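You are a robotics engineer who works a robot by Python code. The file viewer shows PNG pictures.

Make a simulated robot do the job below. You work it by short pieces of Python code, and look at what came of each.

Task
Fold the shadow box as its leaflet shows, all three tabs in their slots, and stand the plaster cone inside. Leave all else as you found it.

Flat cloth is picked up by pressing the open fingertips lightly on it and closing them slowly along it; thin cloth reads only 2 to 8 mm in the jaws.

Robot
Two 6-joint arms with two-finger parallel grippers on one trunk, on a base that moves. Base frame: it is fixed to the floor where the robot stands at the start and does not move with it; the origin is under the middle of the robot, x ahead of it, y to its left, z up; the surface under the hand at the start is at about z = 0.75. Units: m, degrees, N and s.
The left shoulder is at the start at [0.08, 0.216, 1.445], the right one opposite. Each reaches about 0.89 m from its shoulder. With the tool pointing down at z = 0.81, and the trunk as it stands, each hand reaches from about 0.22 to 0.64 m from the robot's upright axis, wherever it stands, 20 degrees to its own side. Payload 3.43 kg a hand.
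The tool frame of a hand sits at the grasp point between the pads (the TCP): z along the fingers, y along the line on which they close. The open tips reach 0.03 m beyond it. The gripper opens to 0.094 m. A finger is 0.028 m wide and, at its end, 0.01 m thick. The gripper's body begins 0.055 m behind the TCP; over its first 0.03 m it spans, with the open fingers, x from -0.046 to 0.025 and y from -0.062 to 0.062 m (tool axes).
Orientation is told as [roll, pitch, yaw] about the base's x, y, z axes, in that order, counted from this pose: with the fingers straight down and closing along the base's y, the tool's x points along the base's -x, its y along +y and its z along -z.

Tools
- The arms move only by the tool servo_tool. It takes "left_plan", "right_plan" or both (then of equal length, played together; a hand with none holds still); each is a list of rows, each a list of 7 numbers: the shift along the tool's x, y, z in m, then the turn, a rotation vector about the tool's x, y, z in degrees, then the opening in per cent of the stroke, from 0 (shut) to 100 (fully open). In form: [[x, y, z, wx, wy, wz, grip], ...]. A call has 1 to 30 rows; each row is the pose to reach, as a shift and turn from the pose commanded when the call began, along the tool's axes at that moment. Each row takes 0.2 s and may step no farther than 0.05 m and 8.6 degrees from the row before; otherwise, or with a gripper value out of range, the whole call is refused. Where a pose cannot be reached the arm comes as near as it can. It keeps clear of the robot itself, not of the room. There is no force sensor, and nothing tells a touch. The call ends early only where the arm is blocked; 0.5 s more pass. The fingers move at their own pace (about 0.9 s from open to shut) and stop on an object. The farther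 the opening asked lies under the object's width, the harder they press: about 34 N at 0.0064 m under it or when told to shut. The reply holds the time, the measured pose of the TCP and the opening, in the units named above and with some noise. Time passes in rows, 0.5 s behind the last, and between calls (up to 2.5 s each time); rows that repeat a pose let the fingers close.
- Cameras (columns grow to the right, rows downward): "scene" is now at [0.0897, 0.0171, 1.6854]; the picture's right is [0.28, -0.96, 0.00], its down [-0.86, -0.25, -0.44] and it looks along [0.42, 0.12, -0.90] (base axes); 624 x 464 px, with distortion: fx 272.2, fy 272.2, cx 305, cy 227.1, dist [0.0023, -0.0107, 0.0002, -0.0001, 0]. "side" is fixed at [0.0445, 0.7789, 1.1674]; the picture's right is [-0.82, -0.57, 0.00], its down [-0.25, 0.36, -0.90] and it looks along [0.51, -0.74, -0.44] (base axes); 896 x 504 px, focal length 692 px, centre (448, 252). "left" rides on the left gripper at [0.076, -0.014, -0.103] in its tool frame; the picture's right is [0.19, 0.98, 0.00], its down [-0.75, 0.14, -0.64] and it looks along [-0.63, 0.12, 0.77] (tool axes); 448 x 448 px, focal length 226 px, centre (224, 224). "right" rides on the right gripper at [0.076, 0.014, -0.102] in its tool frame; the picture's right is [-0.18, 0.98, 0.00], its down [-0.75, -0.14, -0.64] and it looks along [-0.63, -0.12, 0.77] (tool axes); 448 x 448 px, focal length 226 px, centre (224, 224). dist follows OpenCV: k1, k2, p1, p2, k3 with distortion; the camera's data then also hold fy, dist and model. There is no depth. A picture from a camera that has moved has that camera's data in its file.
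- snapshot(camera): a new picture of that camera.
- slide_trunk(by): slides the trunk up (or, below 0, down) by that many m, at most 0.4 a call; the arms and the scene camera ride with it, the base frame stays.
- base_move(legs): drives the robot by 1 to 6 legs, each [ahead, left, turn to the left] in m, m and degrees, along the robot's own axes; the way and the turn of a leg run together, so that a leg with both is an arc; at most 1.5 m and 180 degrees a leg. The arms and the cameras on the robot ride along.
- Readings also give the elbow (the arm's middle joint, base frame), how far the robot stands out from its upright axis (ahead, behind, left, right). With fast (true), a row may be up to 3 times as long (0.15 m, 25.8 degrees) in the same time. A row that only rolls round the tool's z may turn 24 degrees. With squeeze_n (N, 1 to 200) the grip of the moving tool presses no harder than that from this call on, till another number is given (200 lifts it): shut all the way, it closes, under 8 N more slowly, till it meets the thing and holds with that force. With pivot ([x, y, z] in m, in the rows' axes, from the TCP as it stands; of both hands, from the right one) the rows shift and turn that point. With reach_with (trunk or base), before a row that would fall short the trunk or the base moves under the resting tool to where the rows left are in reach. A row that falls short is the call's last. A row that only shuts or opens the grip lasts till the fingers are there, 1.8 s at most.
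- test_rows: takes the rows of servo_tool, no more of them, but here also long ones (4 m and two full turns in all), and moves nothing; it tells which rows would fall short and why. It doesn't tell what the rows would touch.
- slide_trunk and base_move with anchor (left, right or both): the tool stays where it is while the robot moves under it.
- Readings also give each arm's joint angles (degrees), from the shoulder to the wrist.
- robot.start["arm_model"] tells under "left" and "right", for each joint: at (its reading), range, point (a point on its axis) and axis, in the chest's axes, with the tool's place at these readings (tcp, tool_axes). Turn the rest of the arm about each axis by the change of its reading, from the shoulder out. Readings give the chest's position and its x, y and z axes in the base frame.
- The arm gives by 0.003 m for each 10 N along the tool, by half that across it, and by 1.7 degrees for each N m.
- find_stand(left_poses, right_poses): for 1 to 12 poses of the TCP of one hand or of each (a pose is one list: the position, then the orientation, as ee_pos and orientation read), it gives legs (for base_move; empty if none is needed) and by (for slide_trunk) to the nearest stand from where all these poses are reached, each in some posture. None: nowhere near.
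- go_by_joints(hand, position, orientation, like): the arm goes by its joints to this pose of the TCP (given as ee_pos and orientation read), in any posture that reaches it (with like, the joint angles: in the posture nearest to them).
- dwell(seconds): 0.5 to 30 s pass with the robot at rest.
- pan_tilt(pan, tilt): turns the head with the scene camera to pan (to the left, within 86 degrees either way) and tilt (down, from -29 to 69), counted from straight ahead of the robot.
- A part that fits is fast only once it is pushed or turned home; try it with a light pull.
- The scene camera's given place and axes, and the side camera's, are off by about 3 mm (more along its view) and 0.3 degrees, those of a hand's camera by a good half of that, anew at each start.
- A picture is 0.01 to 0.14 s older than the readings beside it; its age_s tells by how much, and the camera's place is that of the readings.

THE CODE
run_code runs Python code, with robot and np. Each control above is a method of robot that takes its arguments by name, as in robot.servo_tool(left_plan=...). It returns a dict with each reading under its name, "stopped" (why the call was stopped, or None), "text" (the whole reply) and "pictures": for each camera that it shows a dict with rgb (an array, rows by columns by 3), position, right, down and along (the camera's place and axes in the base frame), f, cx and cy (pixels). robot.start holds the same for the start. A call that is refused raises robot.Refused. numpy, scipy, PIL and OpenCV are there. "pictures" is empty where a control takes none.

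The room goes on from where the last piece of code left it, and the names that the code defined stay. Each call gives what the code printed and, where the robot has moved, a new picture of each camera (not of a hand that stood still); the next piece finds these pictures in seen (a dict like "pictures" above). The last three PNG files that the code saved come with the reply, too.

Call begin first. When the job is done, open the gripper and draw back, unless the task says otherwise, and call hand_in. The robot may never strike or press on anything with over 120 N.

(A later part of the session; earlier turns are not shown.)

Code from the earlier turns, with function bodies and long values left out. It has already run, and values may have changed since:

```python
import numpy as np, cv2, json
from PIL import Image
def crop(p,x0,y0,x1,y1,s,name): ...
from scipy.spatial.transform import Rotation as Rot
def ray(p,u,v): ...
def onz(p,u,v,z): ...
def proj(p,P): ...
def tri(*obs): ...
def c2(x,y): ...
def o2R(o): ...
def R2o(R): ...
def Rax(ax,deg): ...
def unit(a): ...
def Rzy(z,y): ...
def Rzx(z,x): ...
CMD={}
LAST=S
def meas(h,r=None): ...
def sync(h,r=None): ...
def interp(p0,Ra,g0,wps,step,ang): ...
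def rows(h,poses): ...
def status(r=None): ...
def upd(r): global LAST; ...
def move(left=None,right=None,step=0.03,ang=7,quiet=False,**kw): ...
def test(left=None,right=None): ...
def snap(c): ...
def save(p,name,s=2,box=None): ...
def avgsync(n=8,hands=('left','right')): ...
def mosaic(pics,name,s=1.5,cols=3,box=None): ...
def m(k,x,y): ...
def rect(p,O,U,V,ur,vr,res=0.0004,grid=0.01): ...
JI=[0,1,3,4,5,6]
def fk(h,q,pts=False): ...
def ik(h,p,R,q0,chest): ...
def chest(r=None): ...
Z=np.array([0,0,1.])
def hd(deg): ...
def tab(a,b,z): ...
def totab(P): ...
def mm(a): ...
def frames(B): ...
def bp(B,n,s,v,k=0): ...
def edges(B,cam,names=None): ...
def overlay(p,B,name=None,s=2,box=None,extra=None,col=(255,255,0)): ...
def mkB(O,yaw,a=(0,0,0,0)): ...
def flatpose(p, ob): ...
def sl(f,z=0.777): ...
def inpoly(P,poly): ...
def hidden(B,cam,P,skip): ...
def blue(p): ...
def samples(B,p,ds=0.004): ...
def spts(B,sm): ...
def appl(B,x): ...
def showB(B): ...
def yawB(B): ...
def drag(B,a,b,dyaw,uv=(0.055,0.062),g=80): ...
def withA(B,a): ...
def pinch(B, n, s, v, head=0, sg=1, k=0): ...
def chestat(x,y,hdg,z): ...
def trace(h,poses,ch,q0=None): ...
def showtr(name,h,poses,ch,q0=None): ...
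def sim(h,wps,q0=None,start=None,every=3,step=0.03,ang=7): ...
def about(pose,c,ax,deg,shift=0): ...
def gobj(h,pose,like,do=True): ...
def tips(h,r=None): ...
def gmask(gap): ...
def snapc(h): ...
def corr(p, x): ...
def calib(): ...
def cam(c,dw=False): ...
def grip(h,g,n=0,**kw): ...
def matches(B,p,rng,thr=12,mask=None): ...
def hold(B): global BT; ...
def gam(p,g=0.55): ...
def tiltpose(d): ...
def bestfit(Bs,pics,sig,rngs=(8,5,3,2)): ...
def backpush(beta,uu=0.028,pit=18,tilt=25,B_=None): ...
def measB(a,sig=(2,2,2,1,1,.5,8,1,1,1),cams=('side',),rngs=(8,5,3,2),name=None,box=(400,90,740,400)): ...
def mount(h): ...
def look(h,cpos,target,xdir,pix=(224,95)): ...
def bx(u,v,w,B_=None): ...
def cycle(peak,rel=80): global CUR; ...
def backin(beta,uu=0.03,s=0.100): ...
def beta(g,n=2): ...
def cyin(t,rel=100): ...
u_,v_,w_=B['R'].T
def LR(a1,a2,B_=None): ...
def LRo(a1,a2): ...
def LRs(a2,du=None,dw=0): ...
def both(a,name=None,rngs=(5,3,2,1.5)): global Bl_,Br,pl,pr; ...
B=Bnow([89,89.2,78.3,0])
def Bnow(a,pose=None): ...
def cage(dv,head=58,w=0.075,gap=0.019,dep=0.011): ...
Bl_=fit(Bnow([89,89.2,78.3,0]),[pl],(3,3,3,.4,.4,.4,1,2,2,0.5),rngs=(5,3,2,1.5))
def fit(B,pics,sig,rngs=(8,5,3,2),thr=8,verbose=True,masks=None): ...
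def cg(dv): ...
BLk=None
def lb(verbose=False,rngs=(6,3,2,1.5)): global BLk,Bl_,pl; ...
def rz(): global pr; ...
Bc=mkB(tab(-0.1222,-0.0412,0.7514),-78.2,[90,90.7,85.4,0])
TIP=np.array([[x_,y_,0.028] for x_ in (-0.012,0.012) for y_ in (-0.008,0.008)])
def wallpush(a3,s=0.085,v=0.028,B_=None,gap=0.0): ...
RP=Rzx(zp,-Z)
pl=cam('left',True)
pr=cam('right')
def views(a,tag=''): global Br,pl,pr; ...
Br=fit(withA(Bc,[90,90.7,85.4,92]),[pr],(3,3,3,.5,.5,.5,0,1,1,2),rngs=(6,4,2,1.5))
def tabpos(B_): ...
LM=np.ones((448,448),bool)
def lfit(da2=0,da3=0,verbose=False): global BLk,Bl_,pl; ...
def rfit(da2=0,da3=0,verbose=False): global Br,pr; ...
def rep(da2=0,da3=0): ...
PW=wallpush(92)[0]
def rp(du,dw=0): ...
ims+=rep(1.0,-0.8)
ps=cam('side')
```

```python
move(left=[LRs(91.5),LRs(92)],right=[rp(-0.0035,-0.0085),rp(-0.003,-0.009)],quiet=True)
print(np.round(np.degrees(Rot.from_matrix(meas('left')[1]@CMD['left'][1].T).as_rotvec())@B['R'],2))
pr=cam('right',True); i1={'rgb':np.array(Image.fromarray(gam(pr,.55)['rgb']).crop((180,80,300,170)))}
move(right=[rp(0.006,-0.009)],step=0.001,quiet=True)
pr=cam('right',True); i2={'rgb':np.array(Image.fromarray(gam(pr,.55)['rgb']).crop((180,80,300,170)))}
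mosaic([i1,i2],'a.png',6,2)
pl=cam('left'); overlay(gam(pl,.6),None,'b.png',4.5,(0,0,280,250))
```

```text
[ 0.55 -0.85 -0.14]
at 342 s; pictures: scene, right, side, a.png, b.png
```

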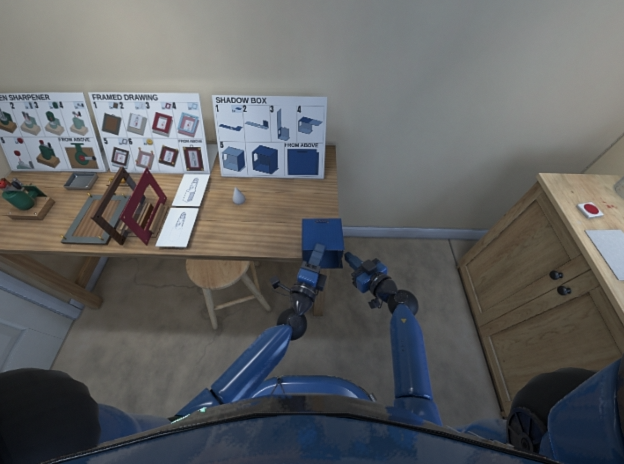

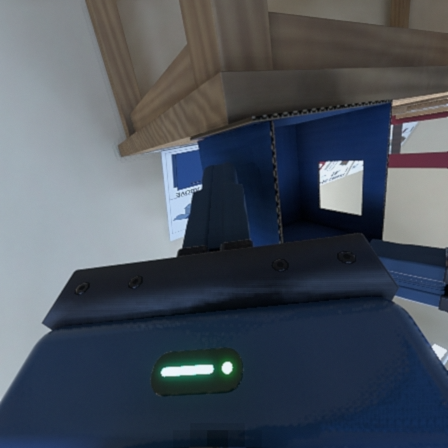

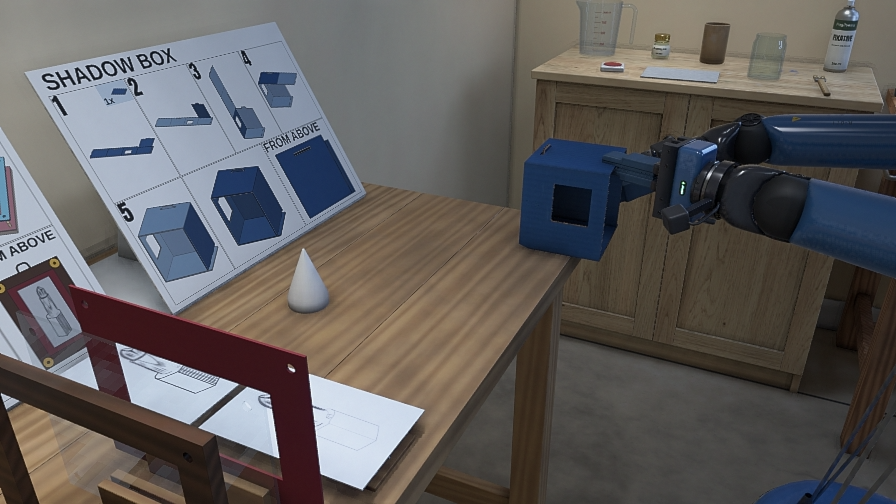

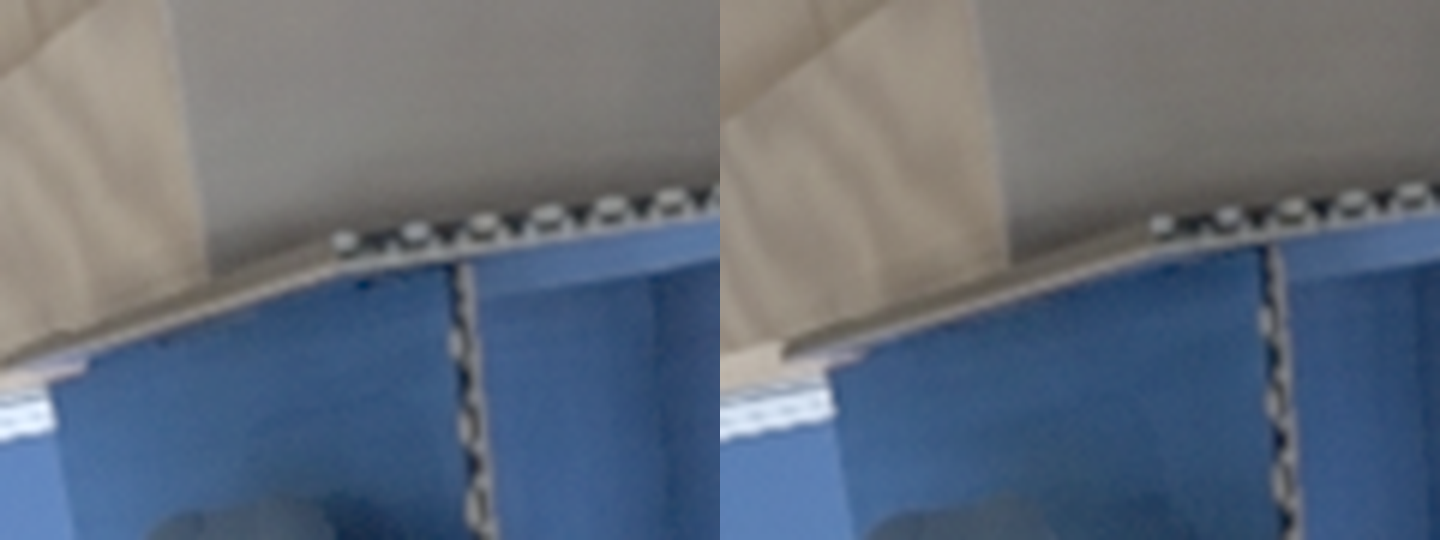

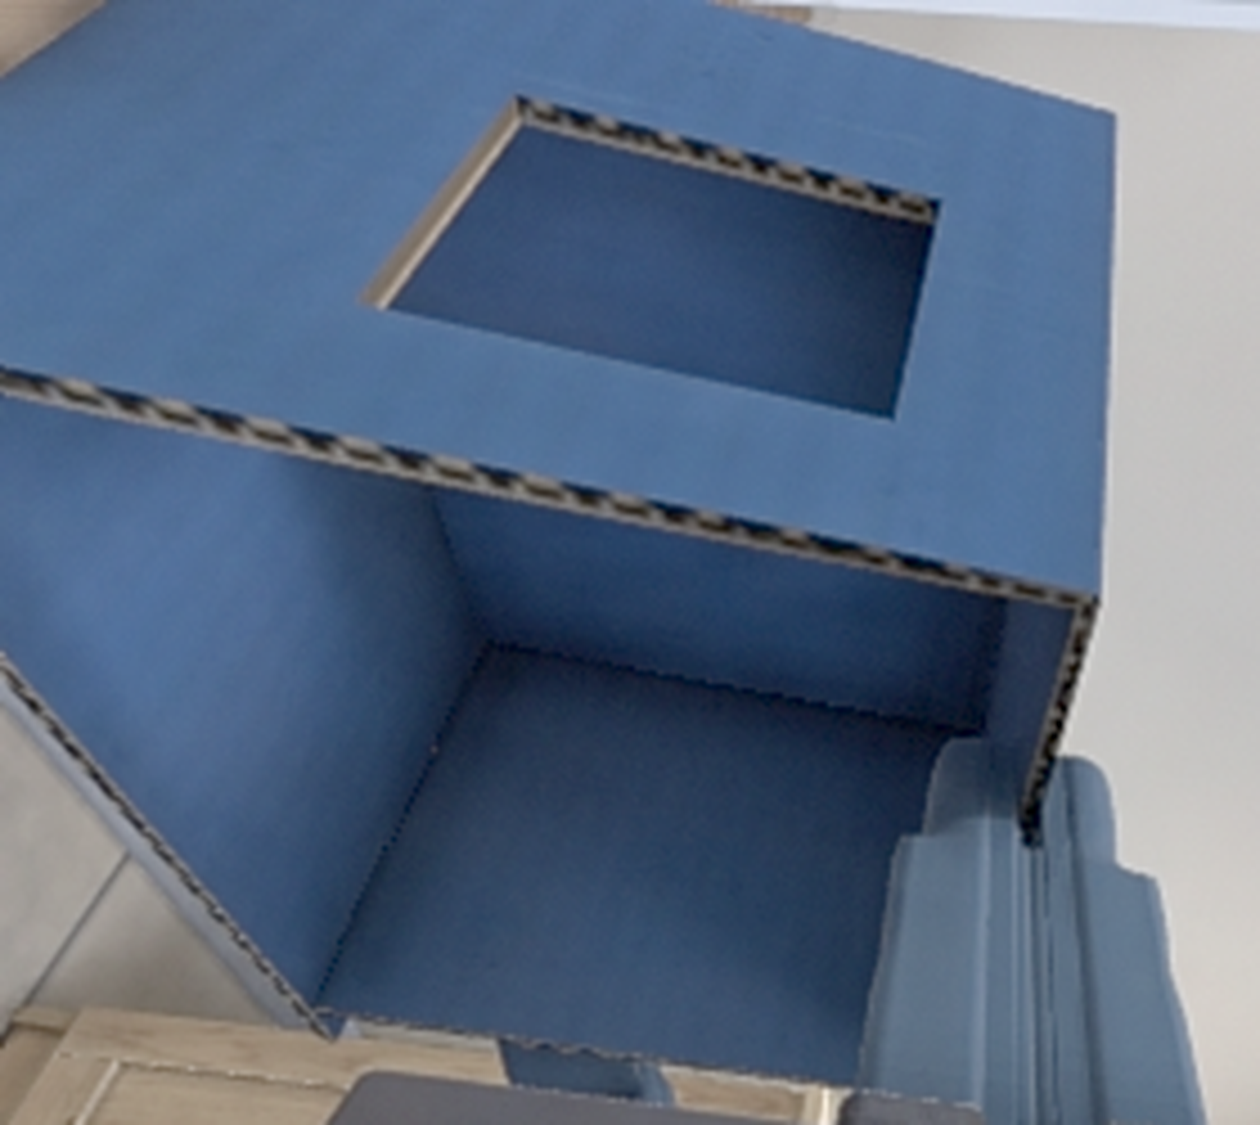

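```python
for i in range(2): upd(robot.dwell(seconds=30))
move(left=[LRs(91.4),LRs(90.9)],right=[rp(0.002,-0.004)],quiet=True)
def rcrop():
    global pr
    pr=cam('right',True); return {'rgb':np.array(Image.fromarray(gam(pr,.55)['rgb']).crop((180,80,300,170)))}
i1=rcrop(); s1=cam('side')
grip('left',9,2)
i2=rcrop(); s2=cam('side')
mosaic([i1,i2],'a.png',6,2); mosaic([gam(s1,.7),gam(s2,.7)],'b.png',5,2,(500,120,650,270))
pl=cam('left'); overlay(gam(pl,.6),None,'c.png',4.5,(0,0,280,250))
```

```text
left [ 0.3459 -0.0583  0.8705] [ 90.1   0.5 -98.1] gap 0.0078 err mm [ 0.4 -0.1 -1.1] deg 0.3 q [-40.9, -11.0, 0.0, 94.7, 74.4, 22.4, -163.6]
right [ 0.3863 -0.1603  0.8005] [ -0.1 -70.2  44. ] gap 0.0002 err mm [ 0.5 -0.4  0. ] deg 0.1 q [6.8, -13.4, 0.0, 96.3, -112.5, 40.1, 102.9]
at 406 s; pictures: scene, right, left, side, a.png, b.png, c.png
```

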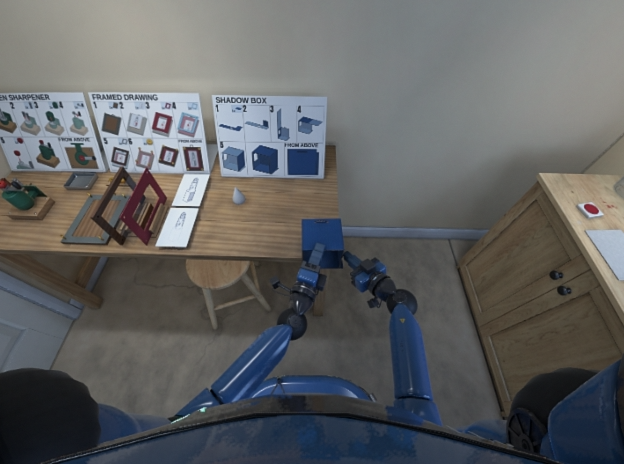

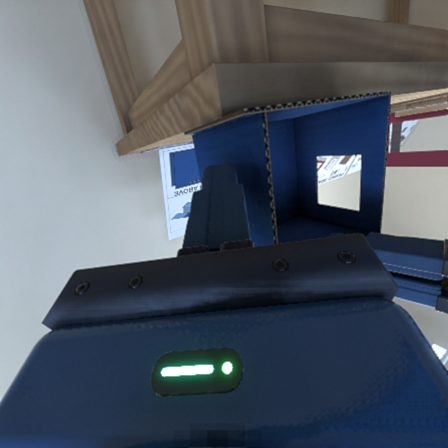

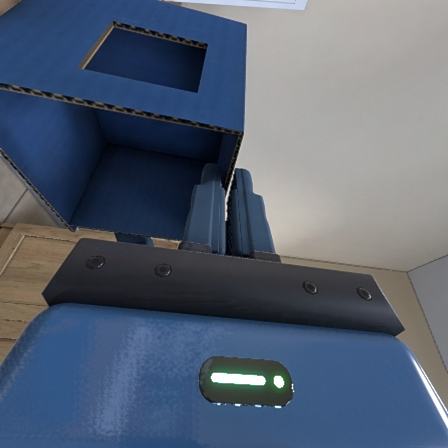

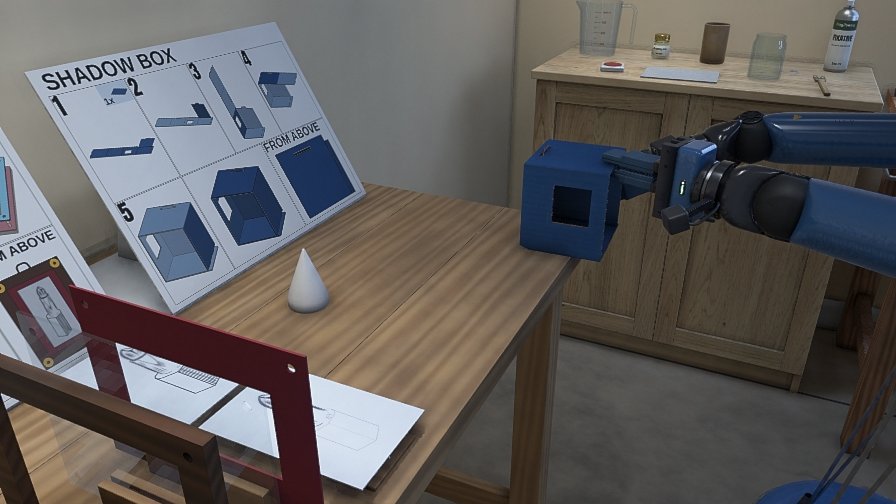

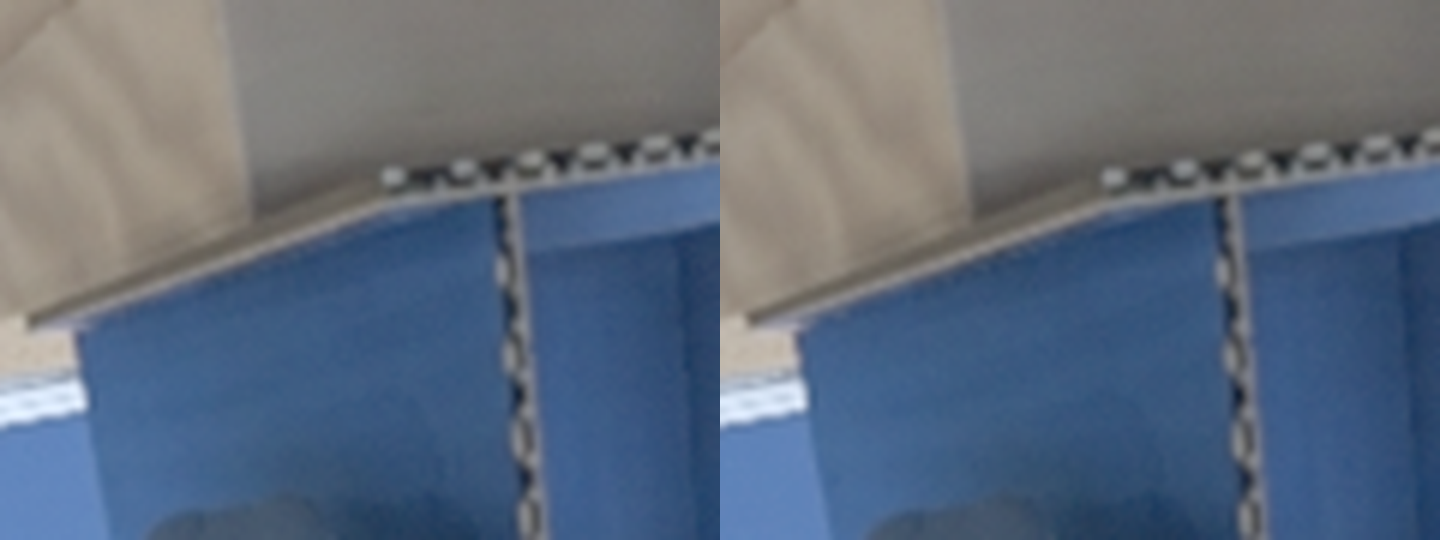

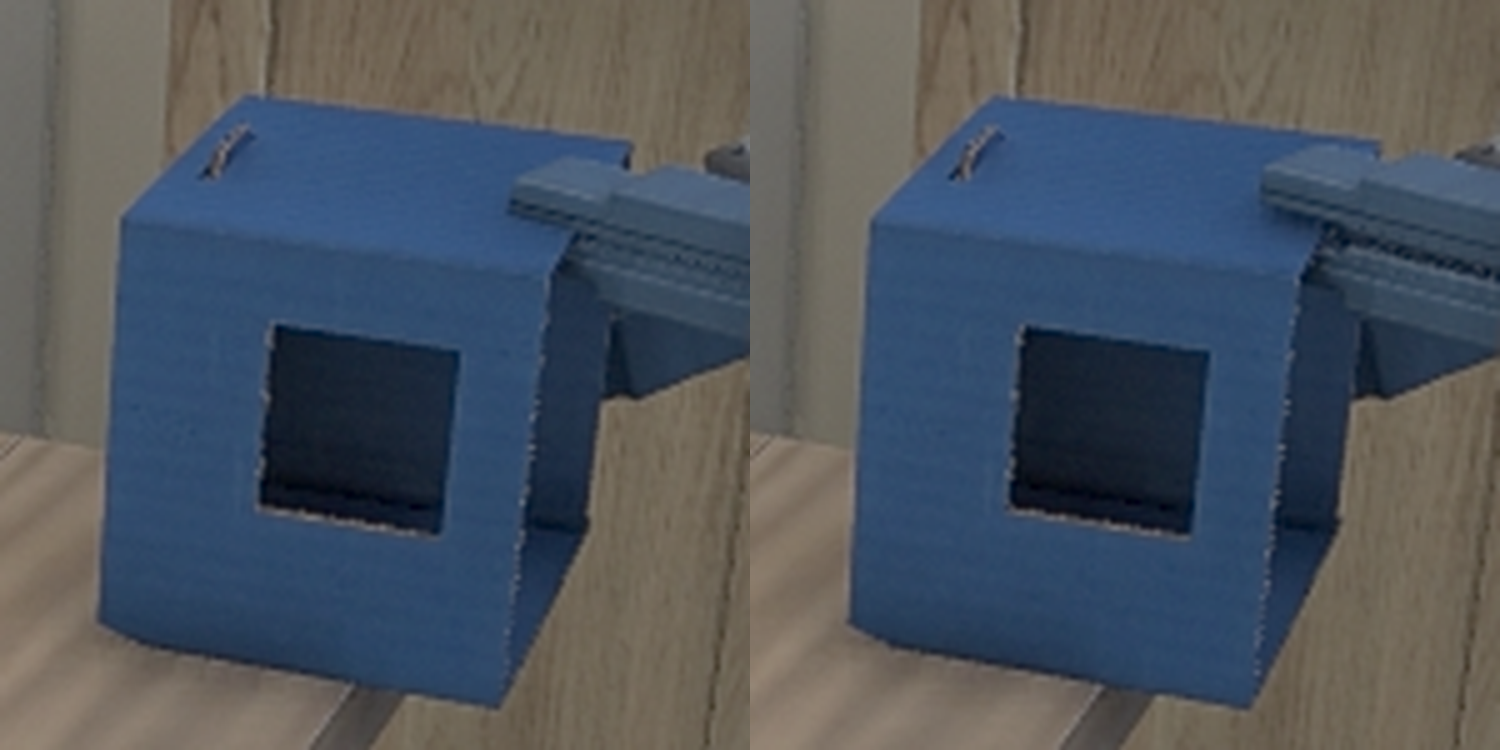

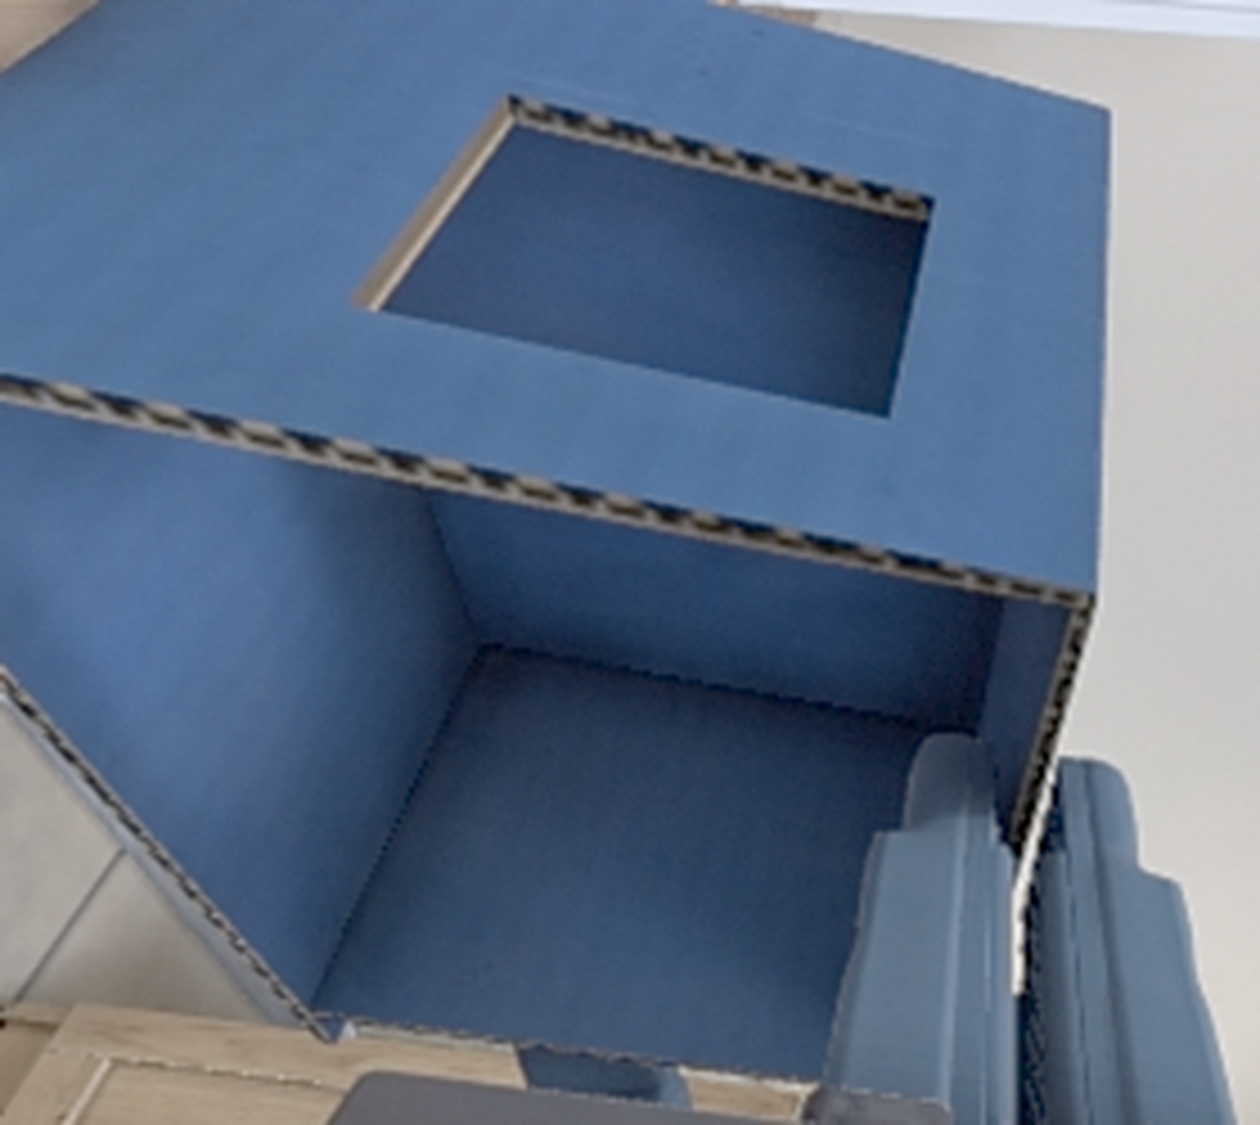

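```python
pL,RL=CMD['left']
move(left=[(pL-0.0003*Z,RL)],quiet=True); grip('left',0,2,quiet=True); print(LAST['left_finger_gap'])
pR=CMD['right'][0]
move(left=[(pL+0.008*Z,RL)],right=[(pR+0.008*Z+0.002*u_,RP)],step=0.001)
i1=rcrop(); upd(robot.dwell(seconds=5)); i2=rcrop()
mosaic([i1,i2],'a.png',6,2)
pl=cam('left'); overlay(gam(pl,.6),None,'c.png',4.5,(0,0,280,250))
```

```text
0.0016
left [ 0.3452 -0.0584  0.8807] [ 90.    0.4 -98.1] gap 0.0016 err mm [-0.3 -0.2  1.1] deg 0.2 q [-40.9, -11.2, 0.0, 96.4, 78.2, 22.0, -167.6]
right [ 0.386  -0.1614  0.8068] [ -0.1 -70.1  44. ] gap 0.0002 err mm [-0.2  0.5 -1.7] deg 0.1 q [7.0, -13.5, 0.0, 97.9, -113.9, 40.9, 104.7]
at 415 s; pictures: scene, right, left, side, a.png, c.png
```

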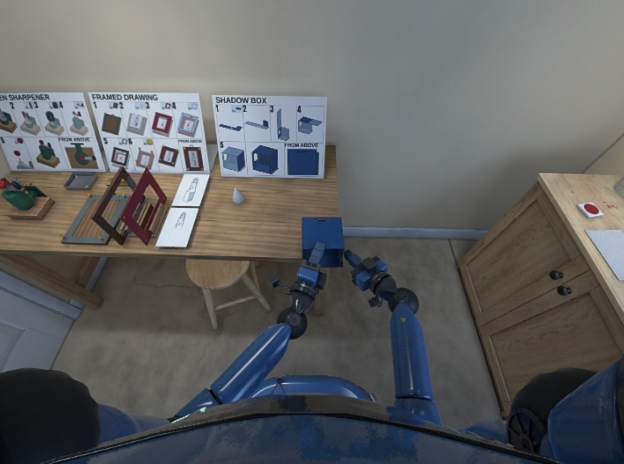

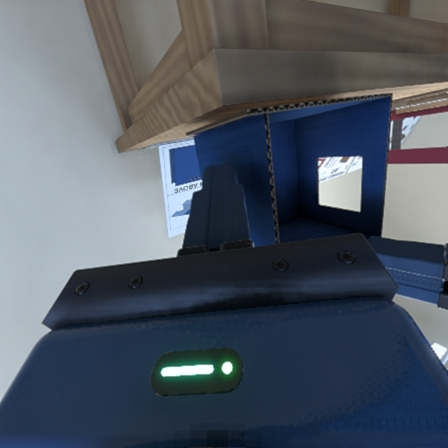

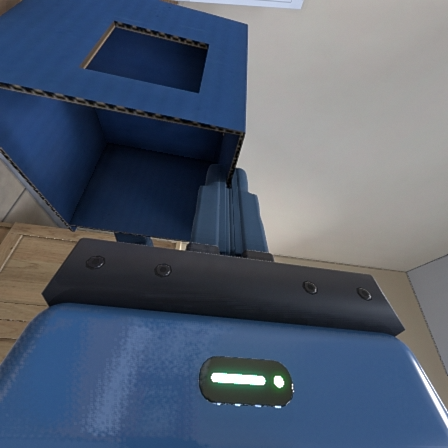

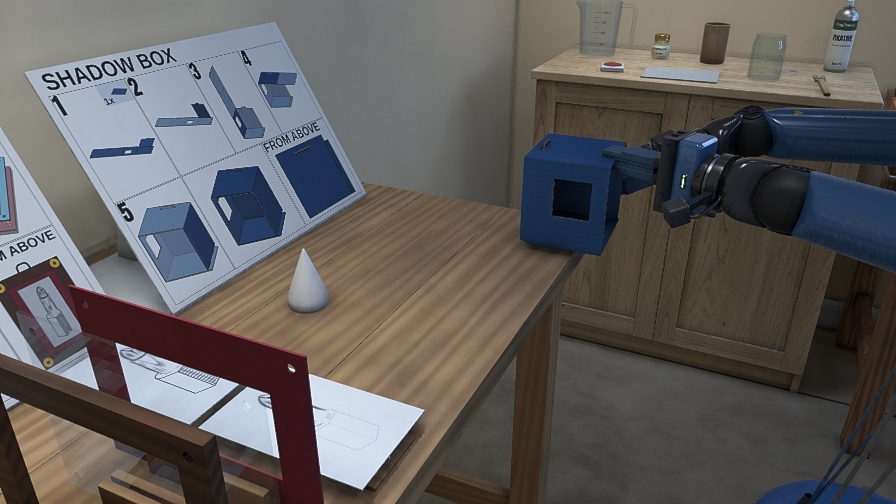

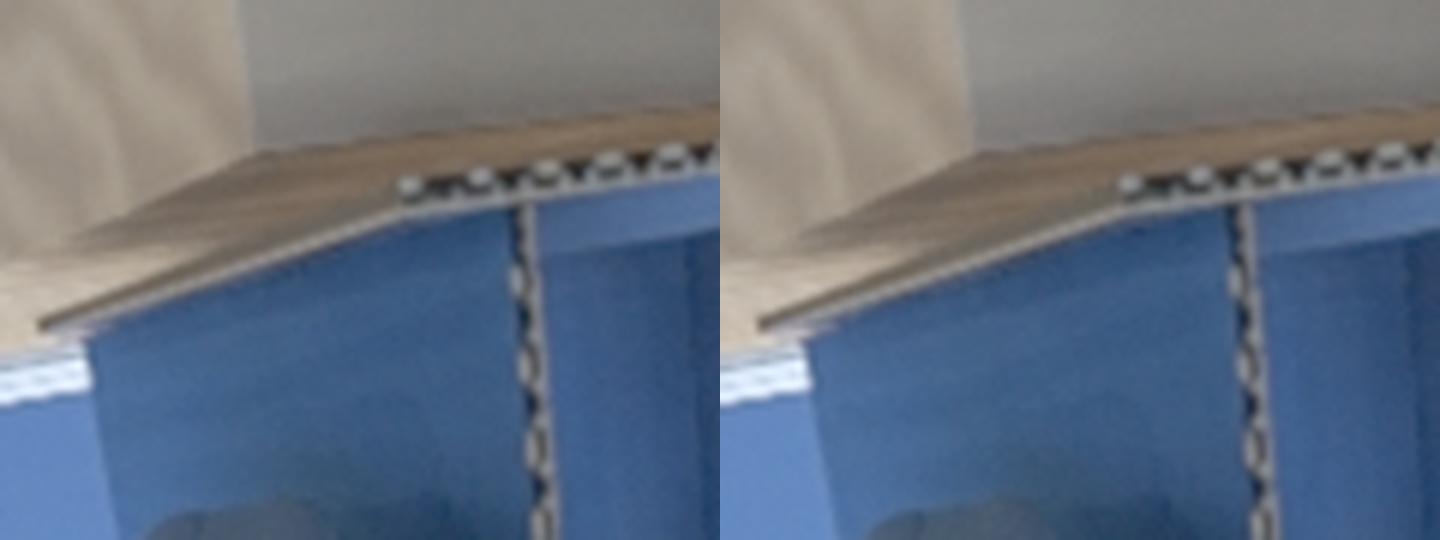

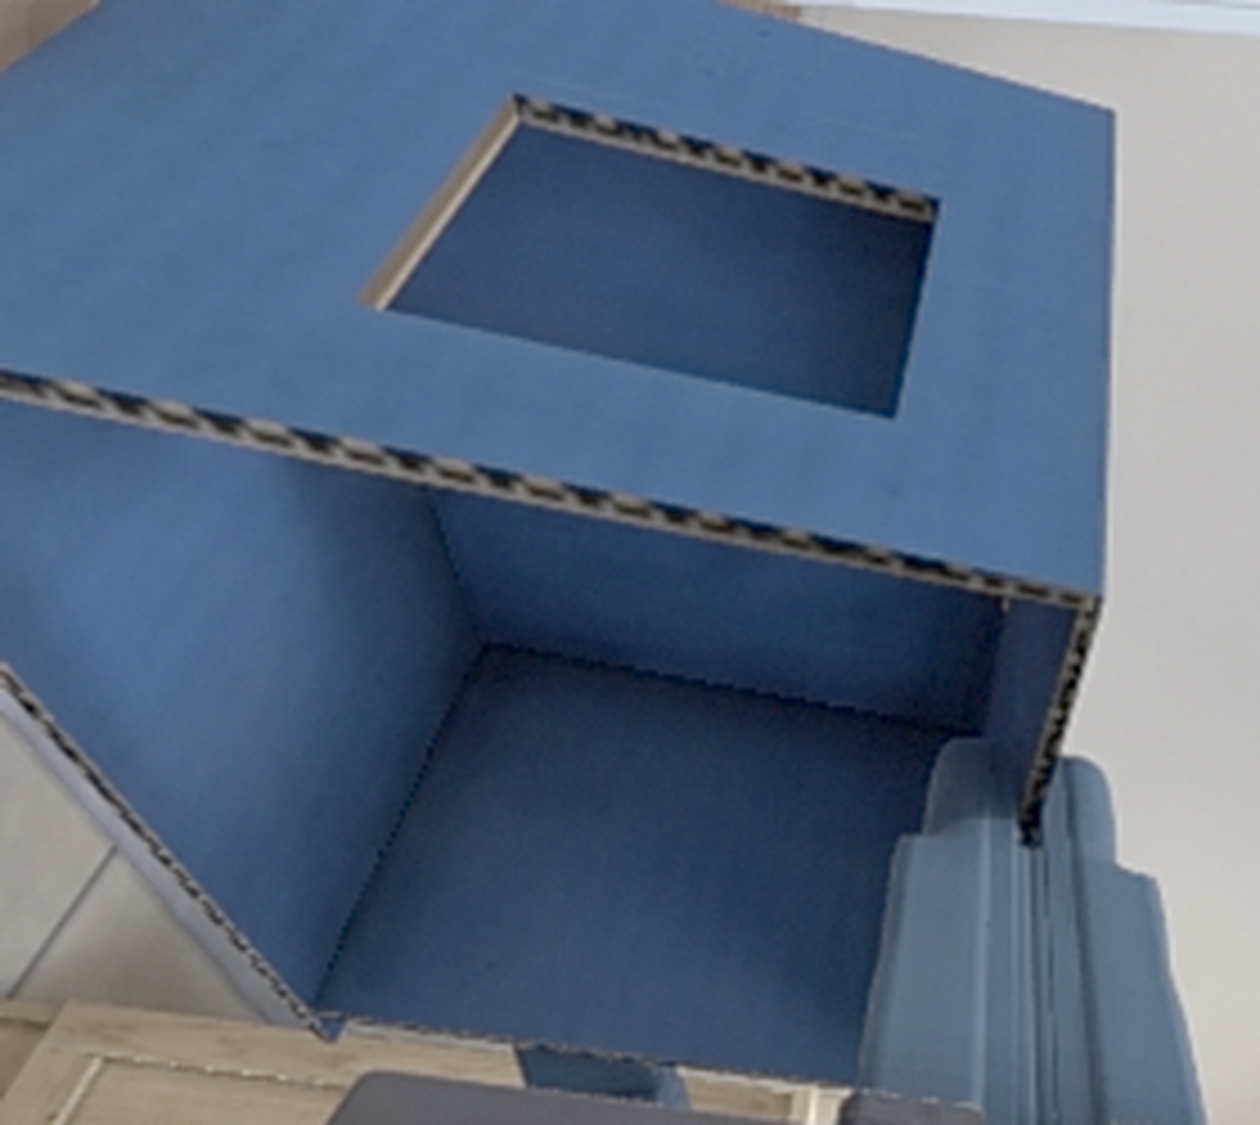

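```python
pL,RL=CMD['left']
cp,cR=chest()
for dz in (0,0.04,0.08):
  for yaw in (0,10):
    tgt=(pL-0.06*u_+0.07*v_-0.002*Z,Rax(Z,yaw)@RL)
    ps_=[(p,R) for p,R,g in interp(pL,RL,0,[tgt],0.02,5)]
    Q,E=trace('left',ps_,(cp+dz*Z,cR),LAST['left_joint angles']); print(dz,yaw,round(max(E),1),np.round(Q[:,JI]).astype(int).tolist())
```

```text
0 0 0.0 [[-37, -11, 96, 76, 18, -165], [-33, -10, 95, 72, 15, -162], [-30, -9, 94, 66, 11, -156], [-27, -8, 93, 57, 9, -147], [-23, -7, 92, 40, 6, -130]]
0 10 0.0 [[-38, -10, 96, 78, 21, -168], [-36, -9, 95, 78, 21, -167], [-34, -8, 94, 78, 21, -167], [-32, -7, 92, 78, 21, -167], [-30, -6, 91, 78, 21, -167]]
0.04 0 0.0 [[-37, -9, 87, 57, 21, -145], [-33, -8, 86, 50, 18, -139], [-30, -8, 85, 42, 16, -131], [-27, -7, 84, 31, 14, -120], [-23, -5, 83, 18, 13, -108]]
0.04 10 0.0 [[-38, -9, 87, 62, 24, -150], [-36, -8, 86, 61, 24, -149], [-34, -7, 85, 61, 24, -149], [-32, -5, 83, 61, 24, -149], [-30, -4, 82, 60, 24, -149]]
0.08 0 0.0 [[-37, -7, 77, 43, 26, -131], [-33, -6, 76, 36, 24, -124], [-30, -5, 75, 29, 22, -117], [-27, -4, 74, 20, 21, -109], [-23, -3, 72, 11, 20, -101]]
0.08 10 0.0 [[-38, -6, 76, 49, 28, -135], [-36, -5, 75, 48, 28, -135], [-34, -4, 74, 48, 28, -135], [-32, -3, 73, 47, 28, -134], [-30, -1, 71, 47, 28, -134]]
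at 415 s; pictures: none, as the robot has not moved
```

```python
move(right=[(CMD['right'][0]+0.02*u_-0.01*v_+0.02*Z,RP)],step=0.01,quiet=True)
Q3=Rax(Z,3); tgt=(pL-0.055*u_+0.066*v_,Q3@RL)
sim('left',[tgt])
move(left=[tgt],step=0.005,ang=0.5,quiet=True)
zdown=LRs(90.9)[0][2]-0.0003
move(left=[(np.r_[tgt[0][:2],zdown],tgt[1])],step=0.001)
Bn={'O':tgt[0]+Q3@(Bc['O']-pL),'R':Q3@Bc['R'],'a':np.array([90,90.5,89.6,90.])}; Bn['O'][2]=0.7514
ps=cam('side',True); Bs=fit(Bn,[ps],(3,3,1,.3,.3,.5,0,1,1,1),rngs=(5,3,2)); overlay(gam(ps,.7),Bs,'a.png',5,(450,110,680,290))
pr=cam('right'); save(gam(pr,.55),'b.png',4,(150,20,448,260))
```

```text
left err 0.0 max step 5.4 [[-26, -7, 93, 67, 11, -157]]
left [0.3986 0.0087 0.8716] [ 89.9   0.4 -95.1] gap 0.0016 err mm [-0.2 -0.5  0.3] deg 0.1 q [-26.6, -6.9, 0.0, 91.1, 61.3, 11.7, -151.1]
right [ 0.3801 -0.1839  0.827 ] [ -0.1 -70.1  43.9] gap 0.0002 err mm [-0.5 -0.4 -1.5] deg 0.1 q [11.8, -15.1, 0.0, 102.9, -115.4, 46.6, 106.3]
fit dx [ 0.4   0.06 -1.31  0.05 -0.02  0.06  0.   -0.5   0.53  0.99] sd [0.42 0.73 0.49 0.23 0.1  0.11 0.   0.36 0.28 0.75] med 0.19 {'floor': 57, 'back': 10, 'left': 100, 'roof': 87, 'right': 48}
  O(table) [-0.1803  0.0205  0.7501] rpy [  0.03   0.04 -75.14] ang [90.   90.   90.13 90.99]
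at 423 s; pictures: scene, right, left, side, a.png, b.png
```

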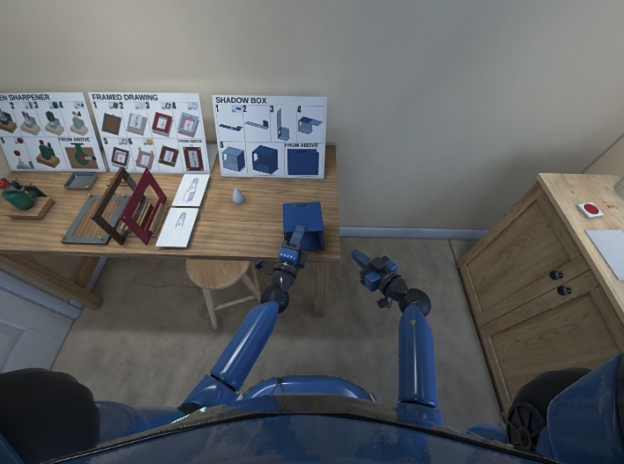

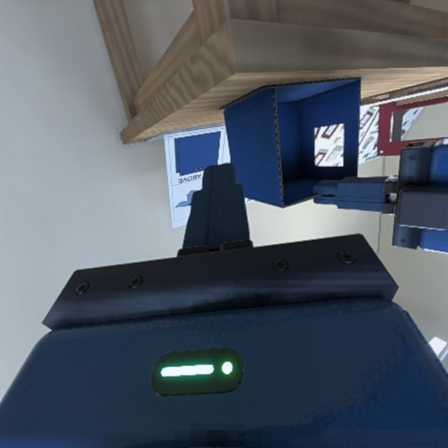

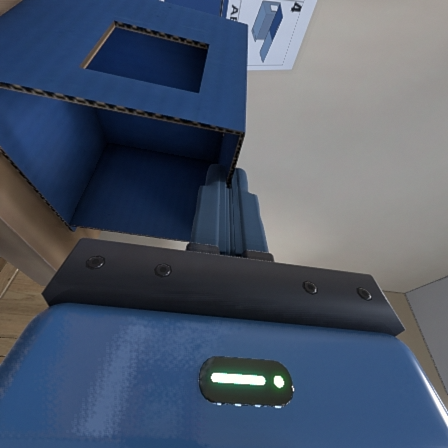

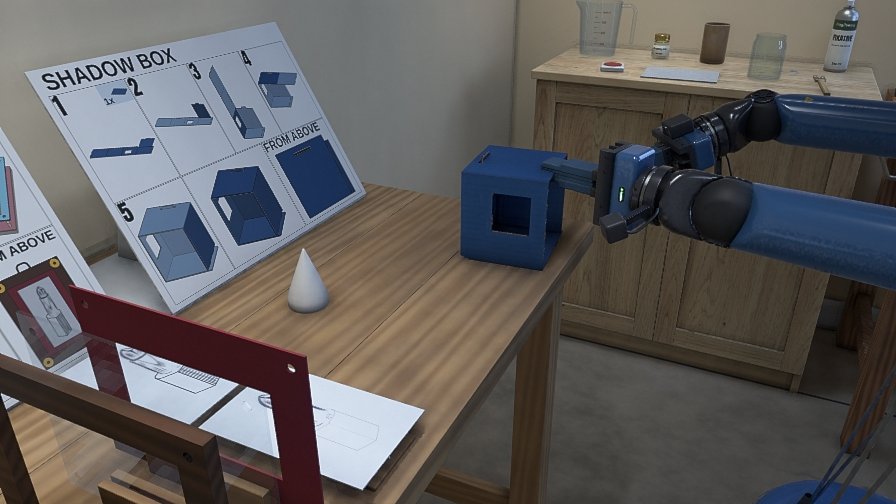

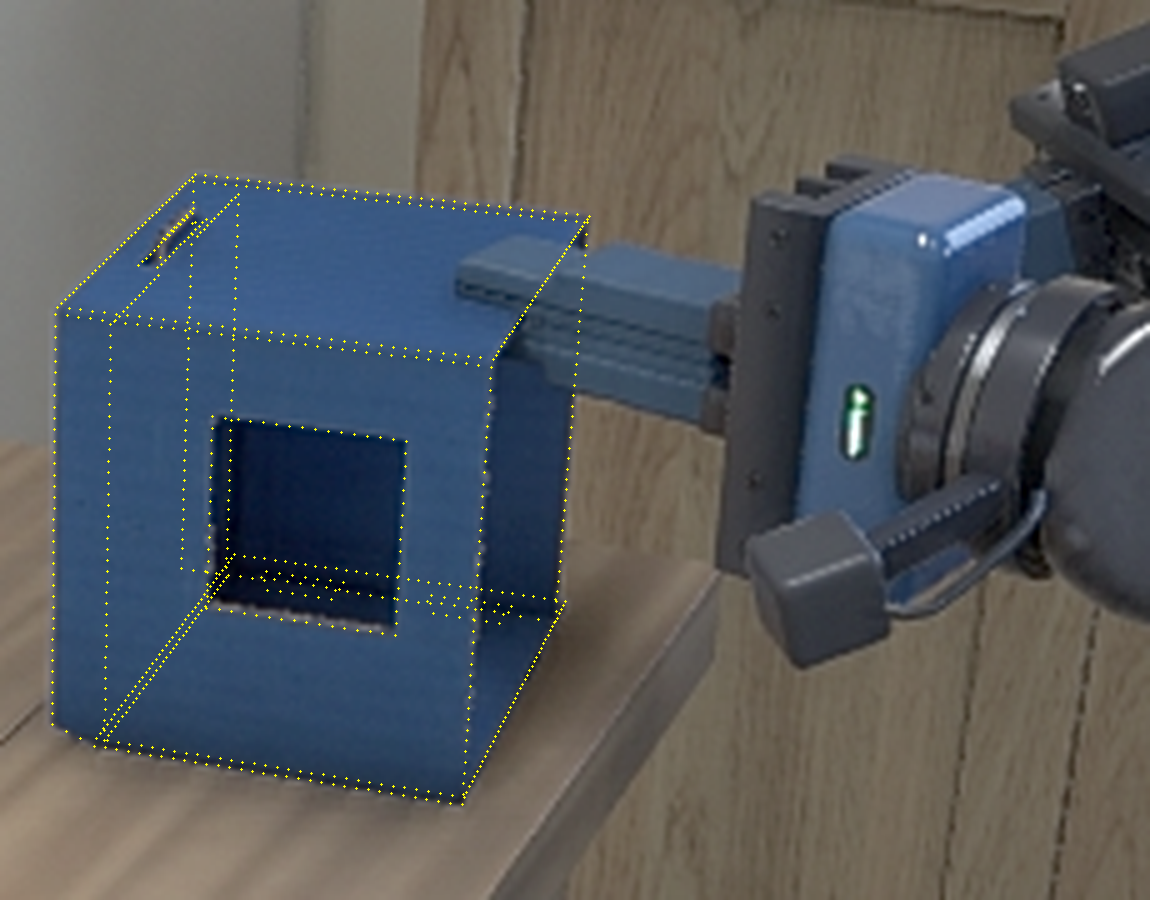

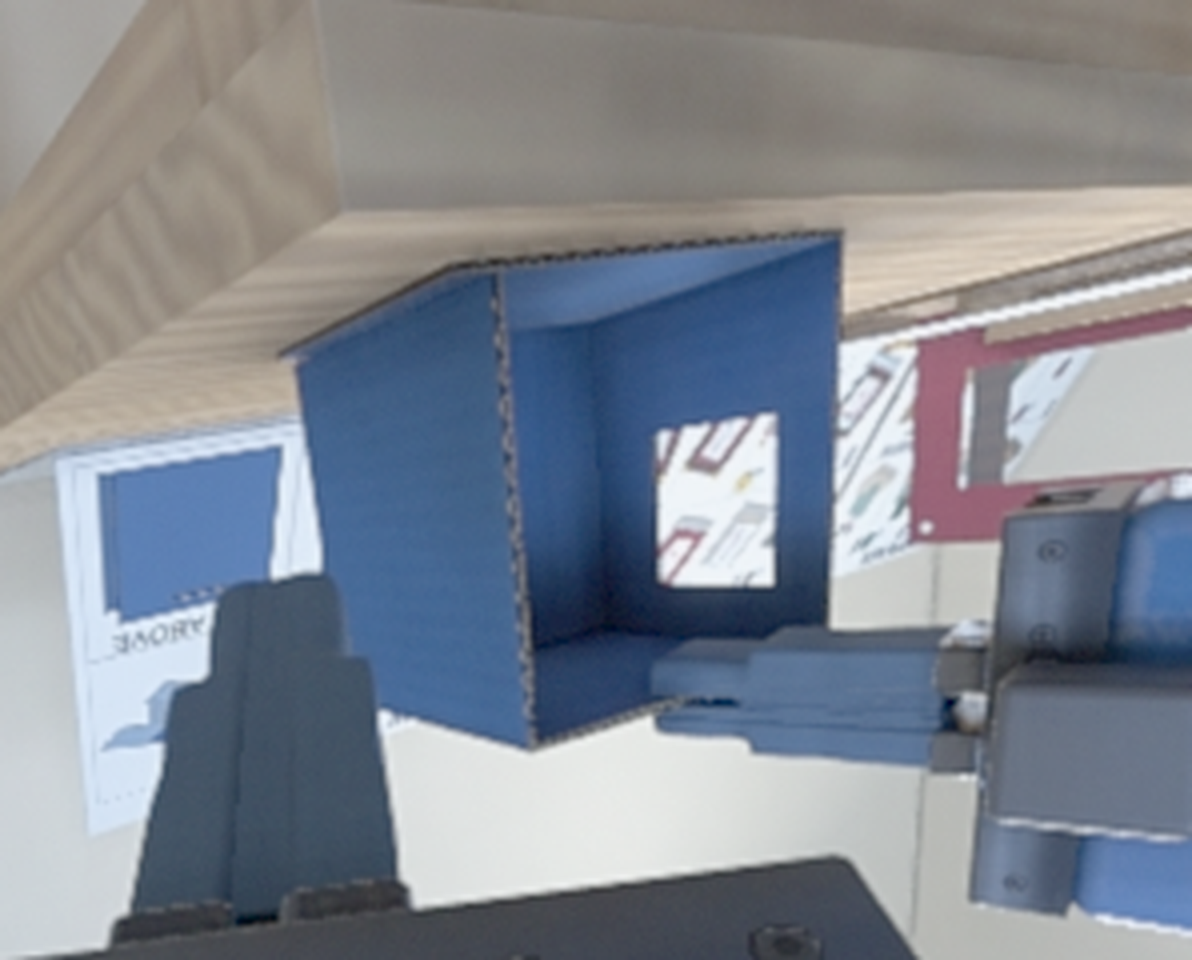

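```python
grip('left',9,quiet=True); grip('left',20,1,quiet=True)
pL,RL=CMD['left']; back=(pL-0.05*RL[:,2],RL)
sim('left',[back]); move(left=[back],step=0.008,quiet=True)
Bn=mkB(tab(-0.1800,0.0205,0.7514),-75.15,[90,90.2,89.9,90]); Bfix=Bn; B=Bn; u_,v_,w_=B['R'].T
ps=cam('side',True); Bs=fit(Bn,[ps],(3,3,1,.3,.3,.5,0,1,1,1),rngs=(5,3,2))
zq=unit(-0.25*u_+0.35*v_-0.9*w_); RQ=Rzx(zq,-v_+0.4*u_)
T=TIP@RQ.T; lo=T[T[:,2].argmin()]
def press(h): return (bx(0.110,0.052,0.1215+h)-lo+0.002*Z,RQ)
w1=(CMD['right'][0]+0.10*Z+0.02*u_+0.02*v_,RP); w2=press(0.04)
sim('right',[w1,w2,press(0)]); test(right=[w1,w2,press(0)])
```

```text
left err 0.0 max step 3.8 [[-28, -14, 98, 62, 14, -151]]
fit dx [ 0.32 -0.55 -2.01 -0.15  0.03  0.11  0.   -0.22  0.15  0.65] sd [0.4  0.71 0.47 0.23 0.08 0.1  0.   0.36 0.27 0.73] med 0.17 {'floor': 57, 'back': 8, 'left': 100, 'roof': 109, 'right': 58}
  O(table) [-0.1793  0.0206  0.7493] rpy [ -0.07  -0.14 -75.04] ang [90.   89.98 90.05 90.65]
right err 17.0 max step 12.4 [[12, -15, 107, -119, 49, 112], [15, -11, 117, -126, 59, 125], [-1, 2, 117, -155, 74, 156], [-11, 20, 102, -164, 93, 170], [-12, 24, 90, -164, 91, 171]]
right hand would fall short: row 2, 3 (row 2: joint 4 at its end (1 is at the shoulder); short by 0.041 m and 11.0 degrees; another posture of the arm reaches the last pose; with reach_with the robot looks for a place from which the rows are in reach)
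at 427 s; pictures: scene, left, side
```

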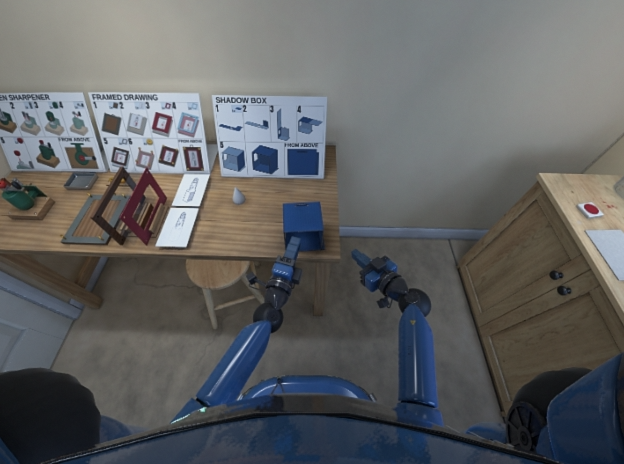

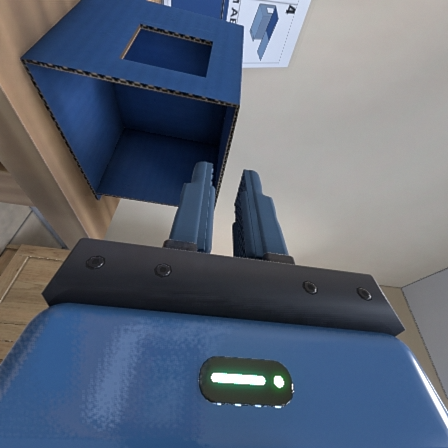

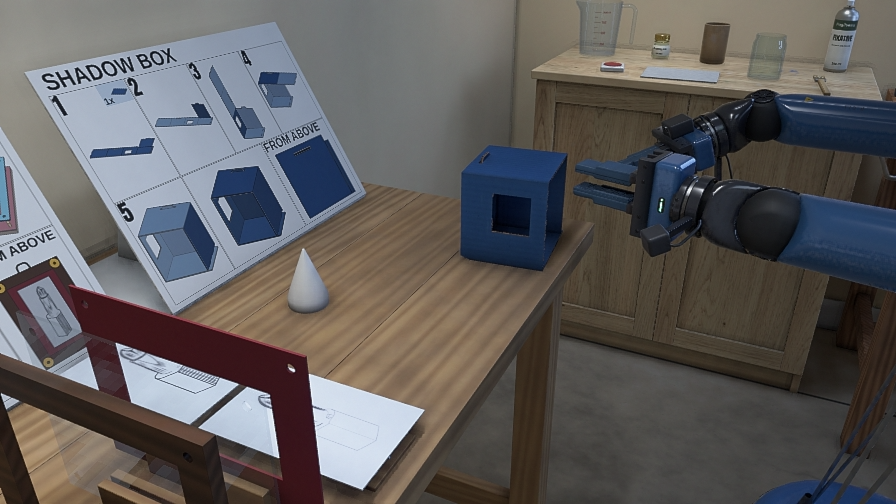

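```python
zq=unit(-0.58*u_+0.50*v_-0.64*w_); RQ=Rzx(zq,-Z)
T=TIP@RQ.T; lo=T[T[:,2].argmin()]
w2=press(0.03)
sim('right',[w1,w2,press(0)]); r=test(right=[w1,w2,press(0)])
if 'every row' in r['text']:
    move(right=[w1,w2],step=0.02,ang=5,quiet=True); move(right=[press(0.005)],step=0.005,quiet=True)
    for h in np.arange(0.003,-0.0051,-0.001):
        move(right=[press(h)],quiet=True); e=(meas('right')[0]-CMD['right'][0])[2]*1000; print(round(h,4),round(e,1),meas('right')[0][2])
        if h<0.0005 and e>2.0: break
    pl=cam('left',True); save(gam(pl,.6),'a.png',5,(0,0,280,230))
```

```text
right err 0.0 max step 4.9 [[13, -14, 111, -122, 52, 116], [10, -7, 116, -131, 62, 129], [0, 5, 109, -141, 72, 136], [-6, 13, 96, -144, 74, 134]]
every row is in reach
0.003 -0.3 0.9048
0.002 -0.9 0.9032
0.001 -0.3 0.9028
0.0 1.1 0.9032
-0.001 1.1 0.9022
-0.002 2.0 0.9021
at 435 s; pictures: scene, right, side, a.png
```

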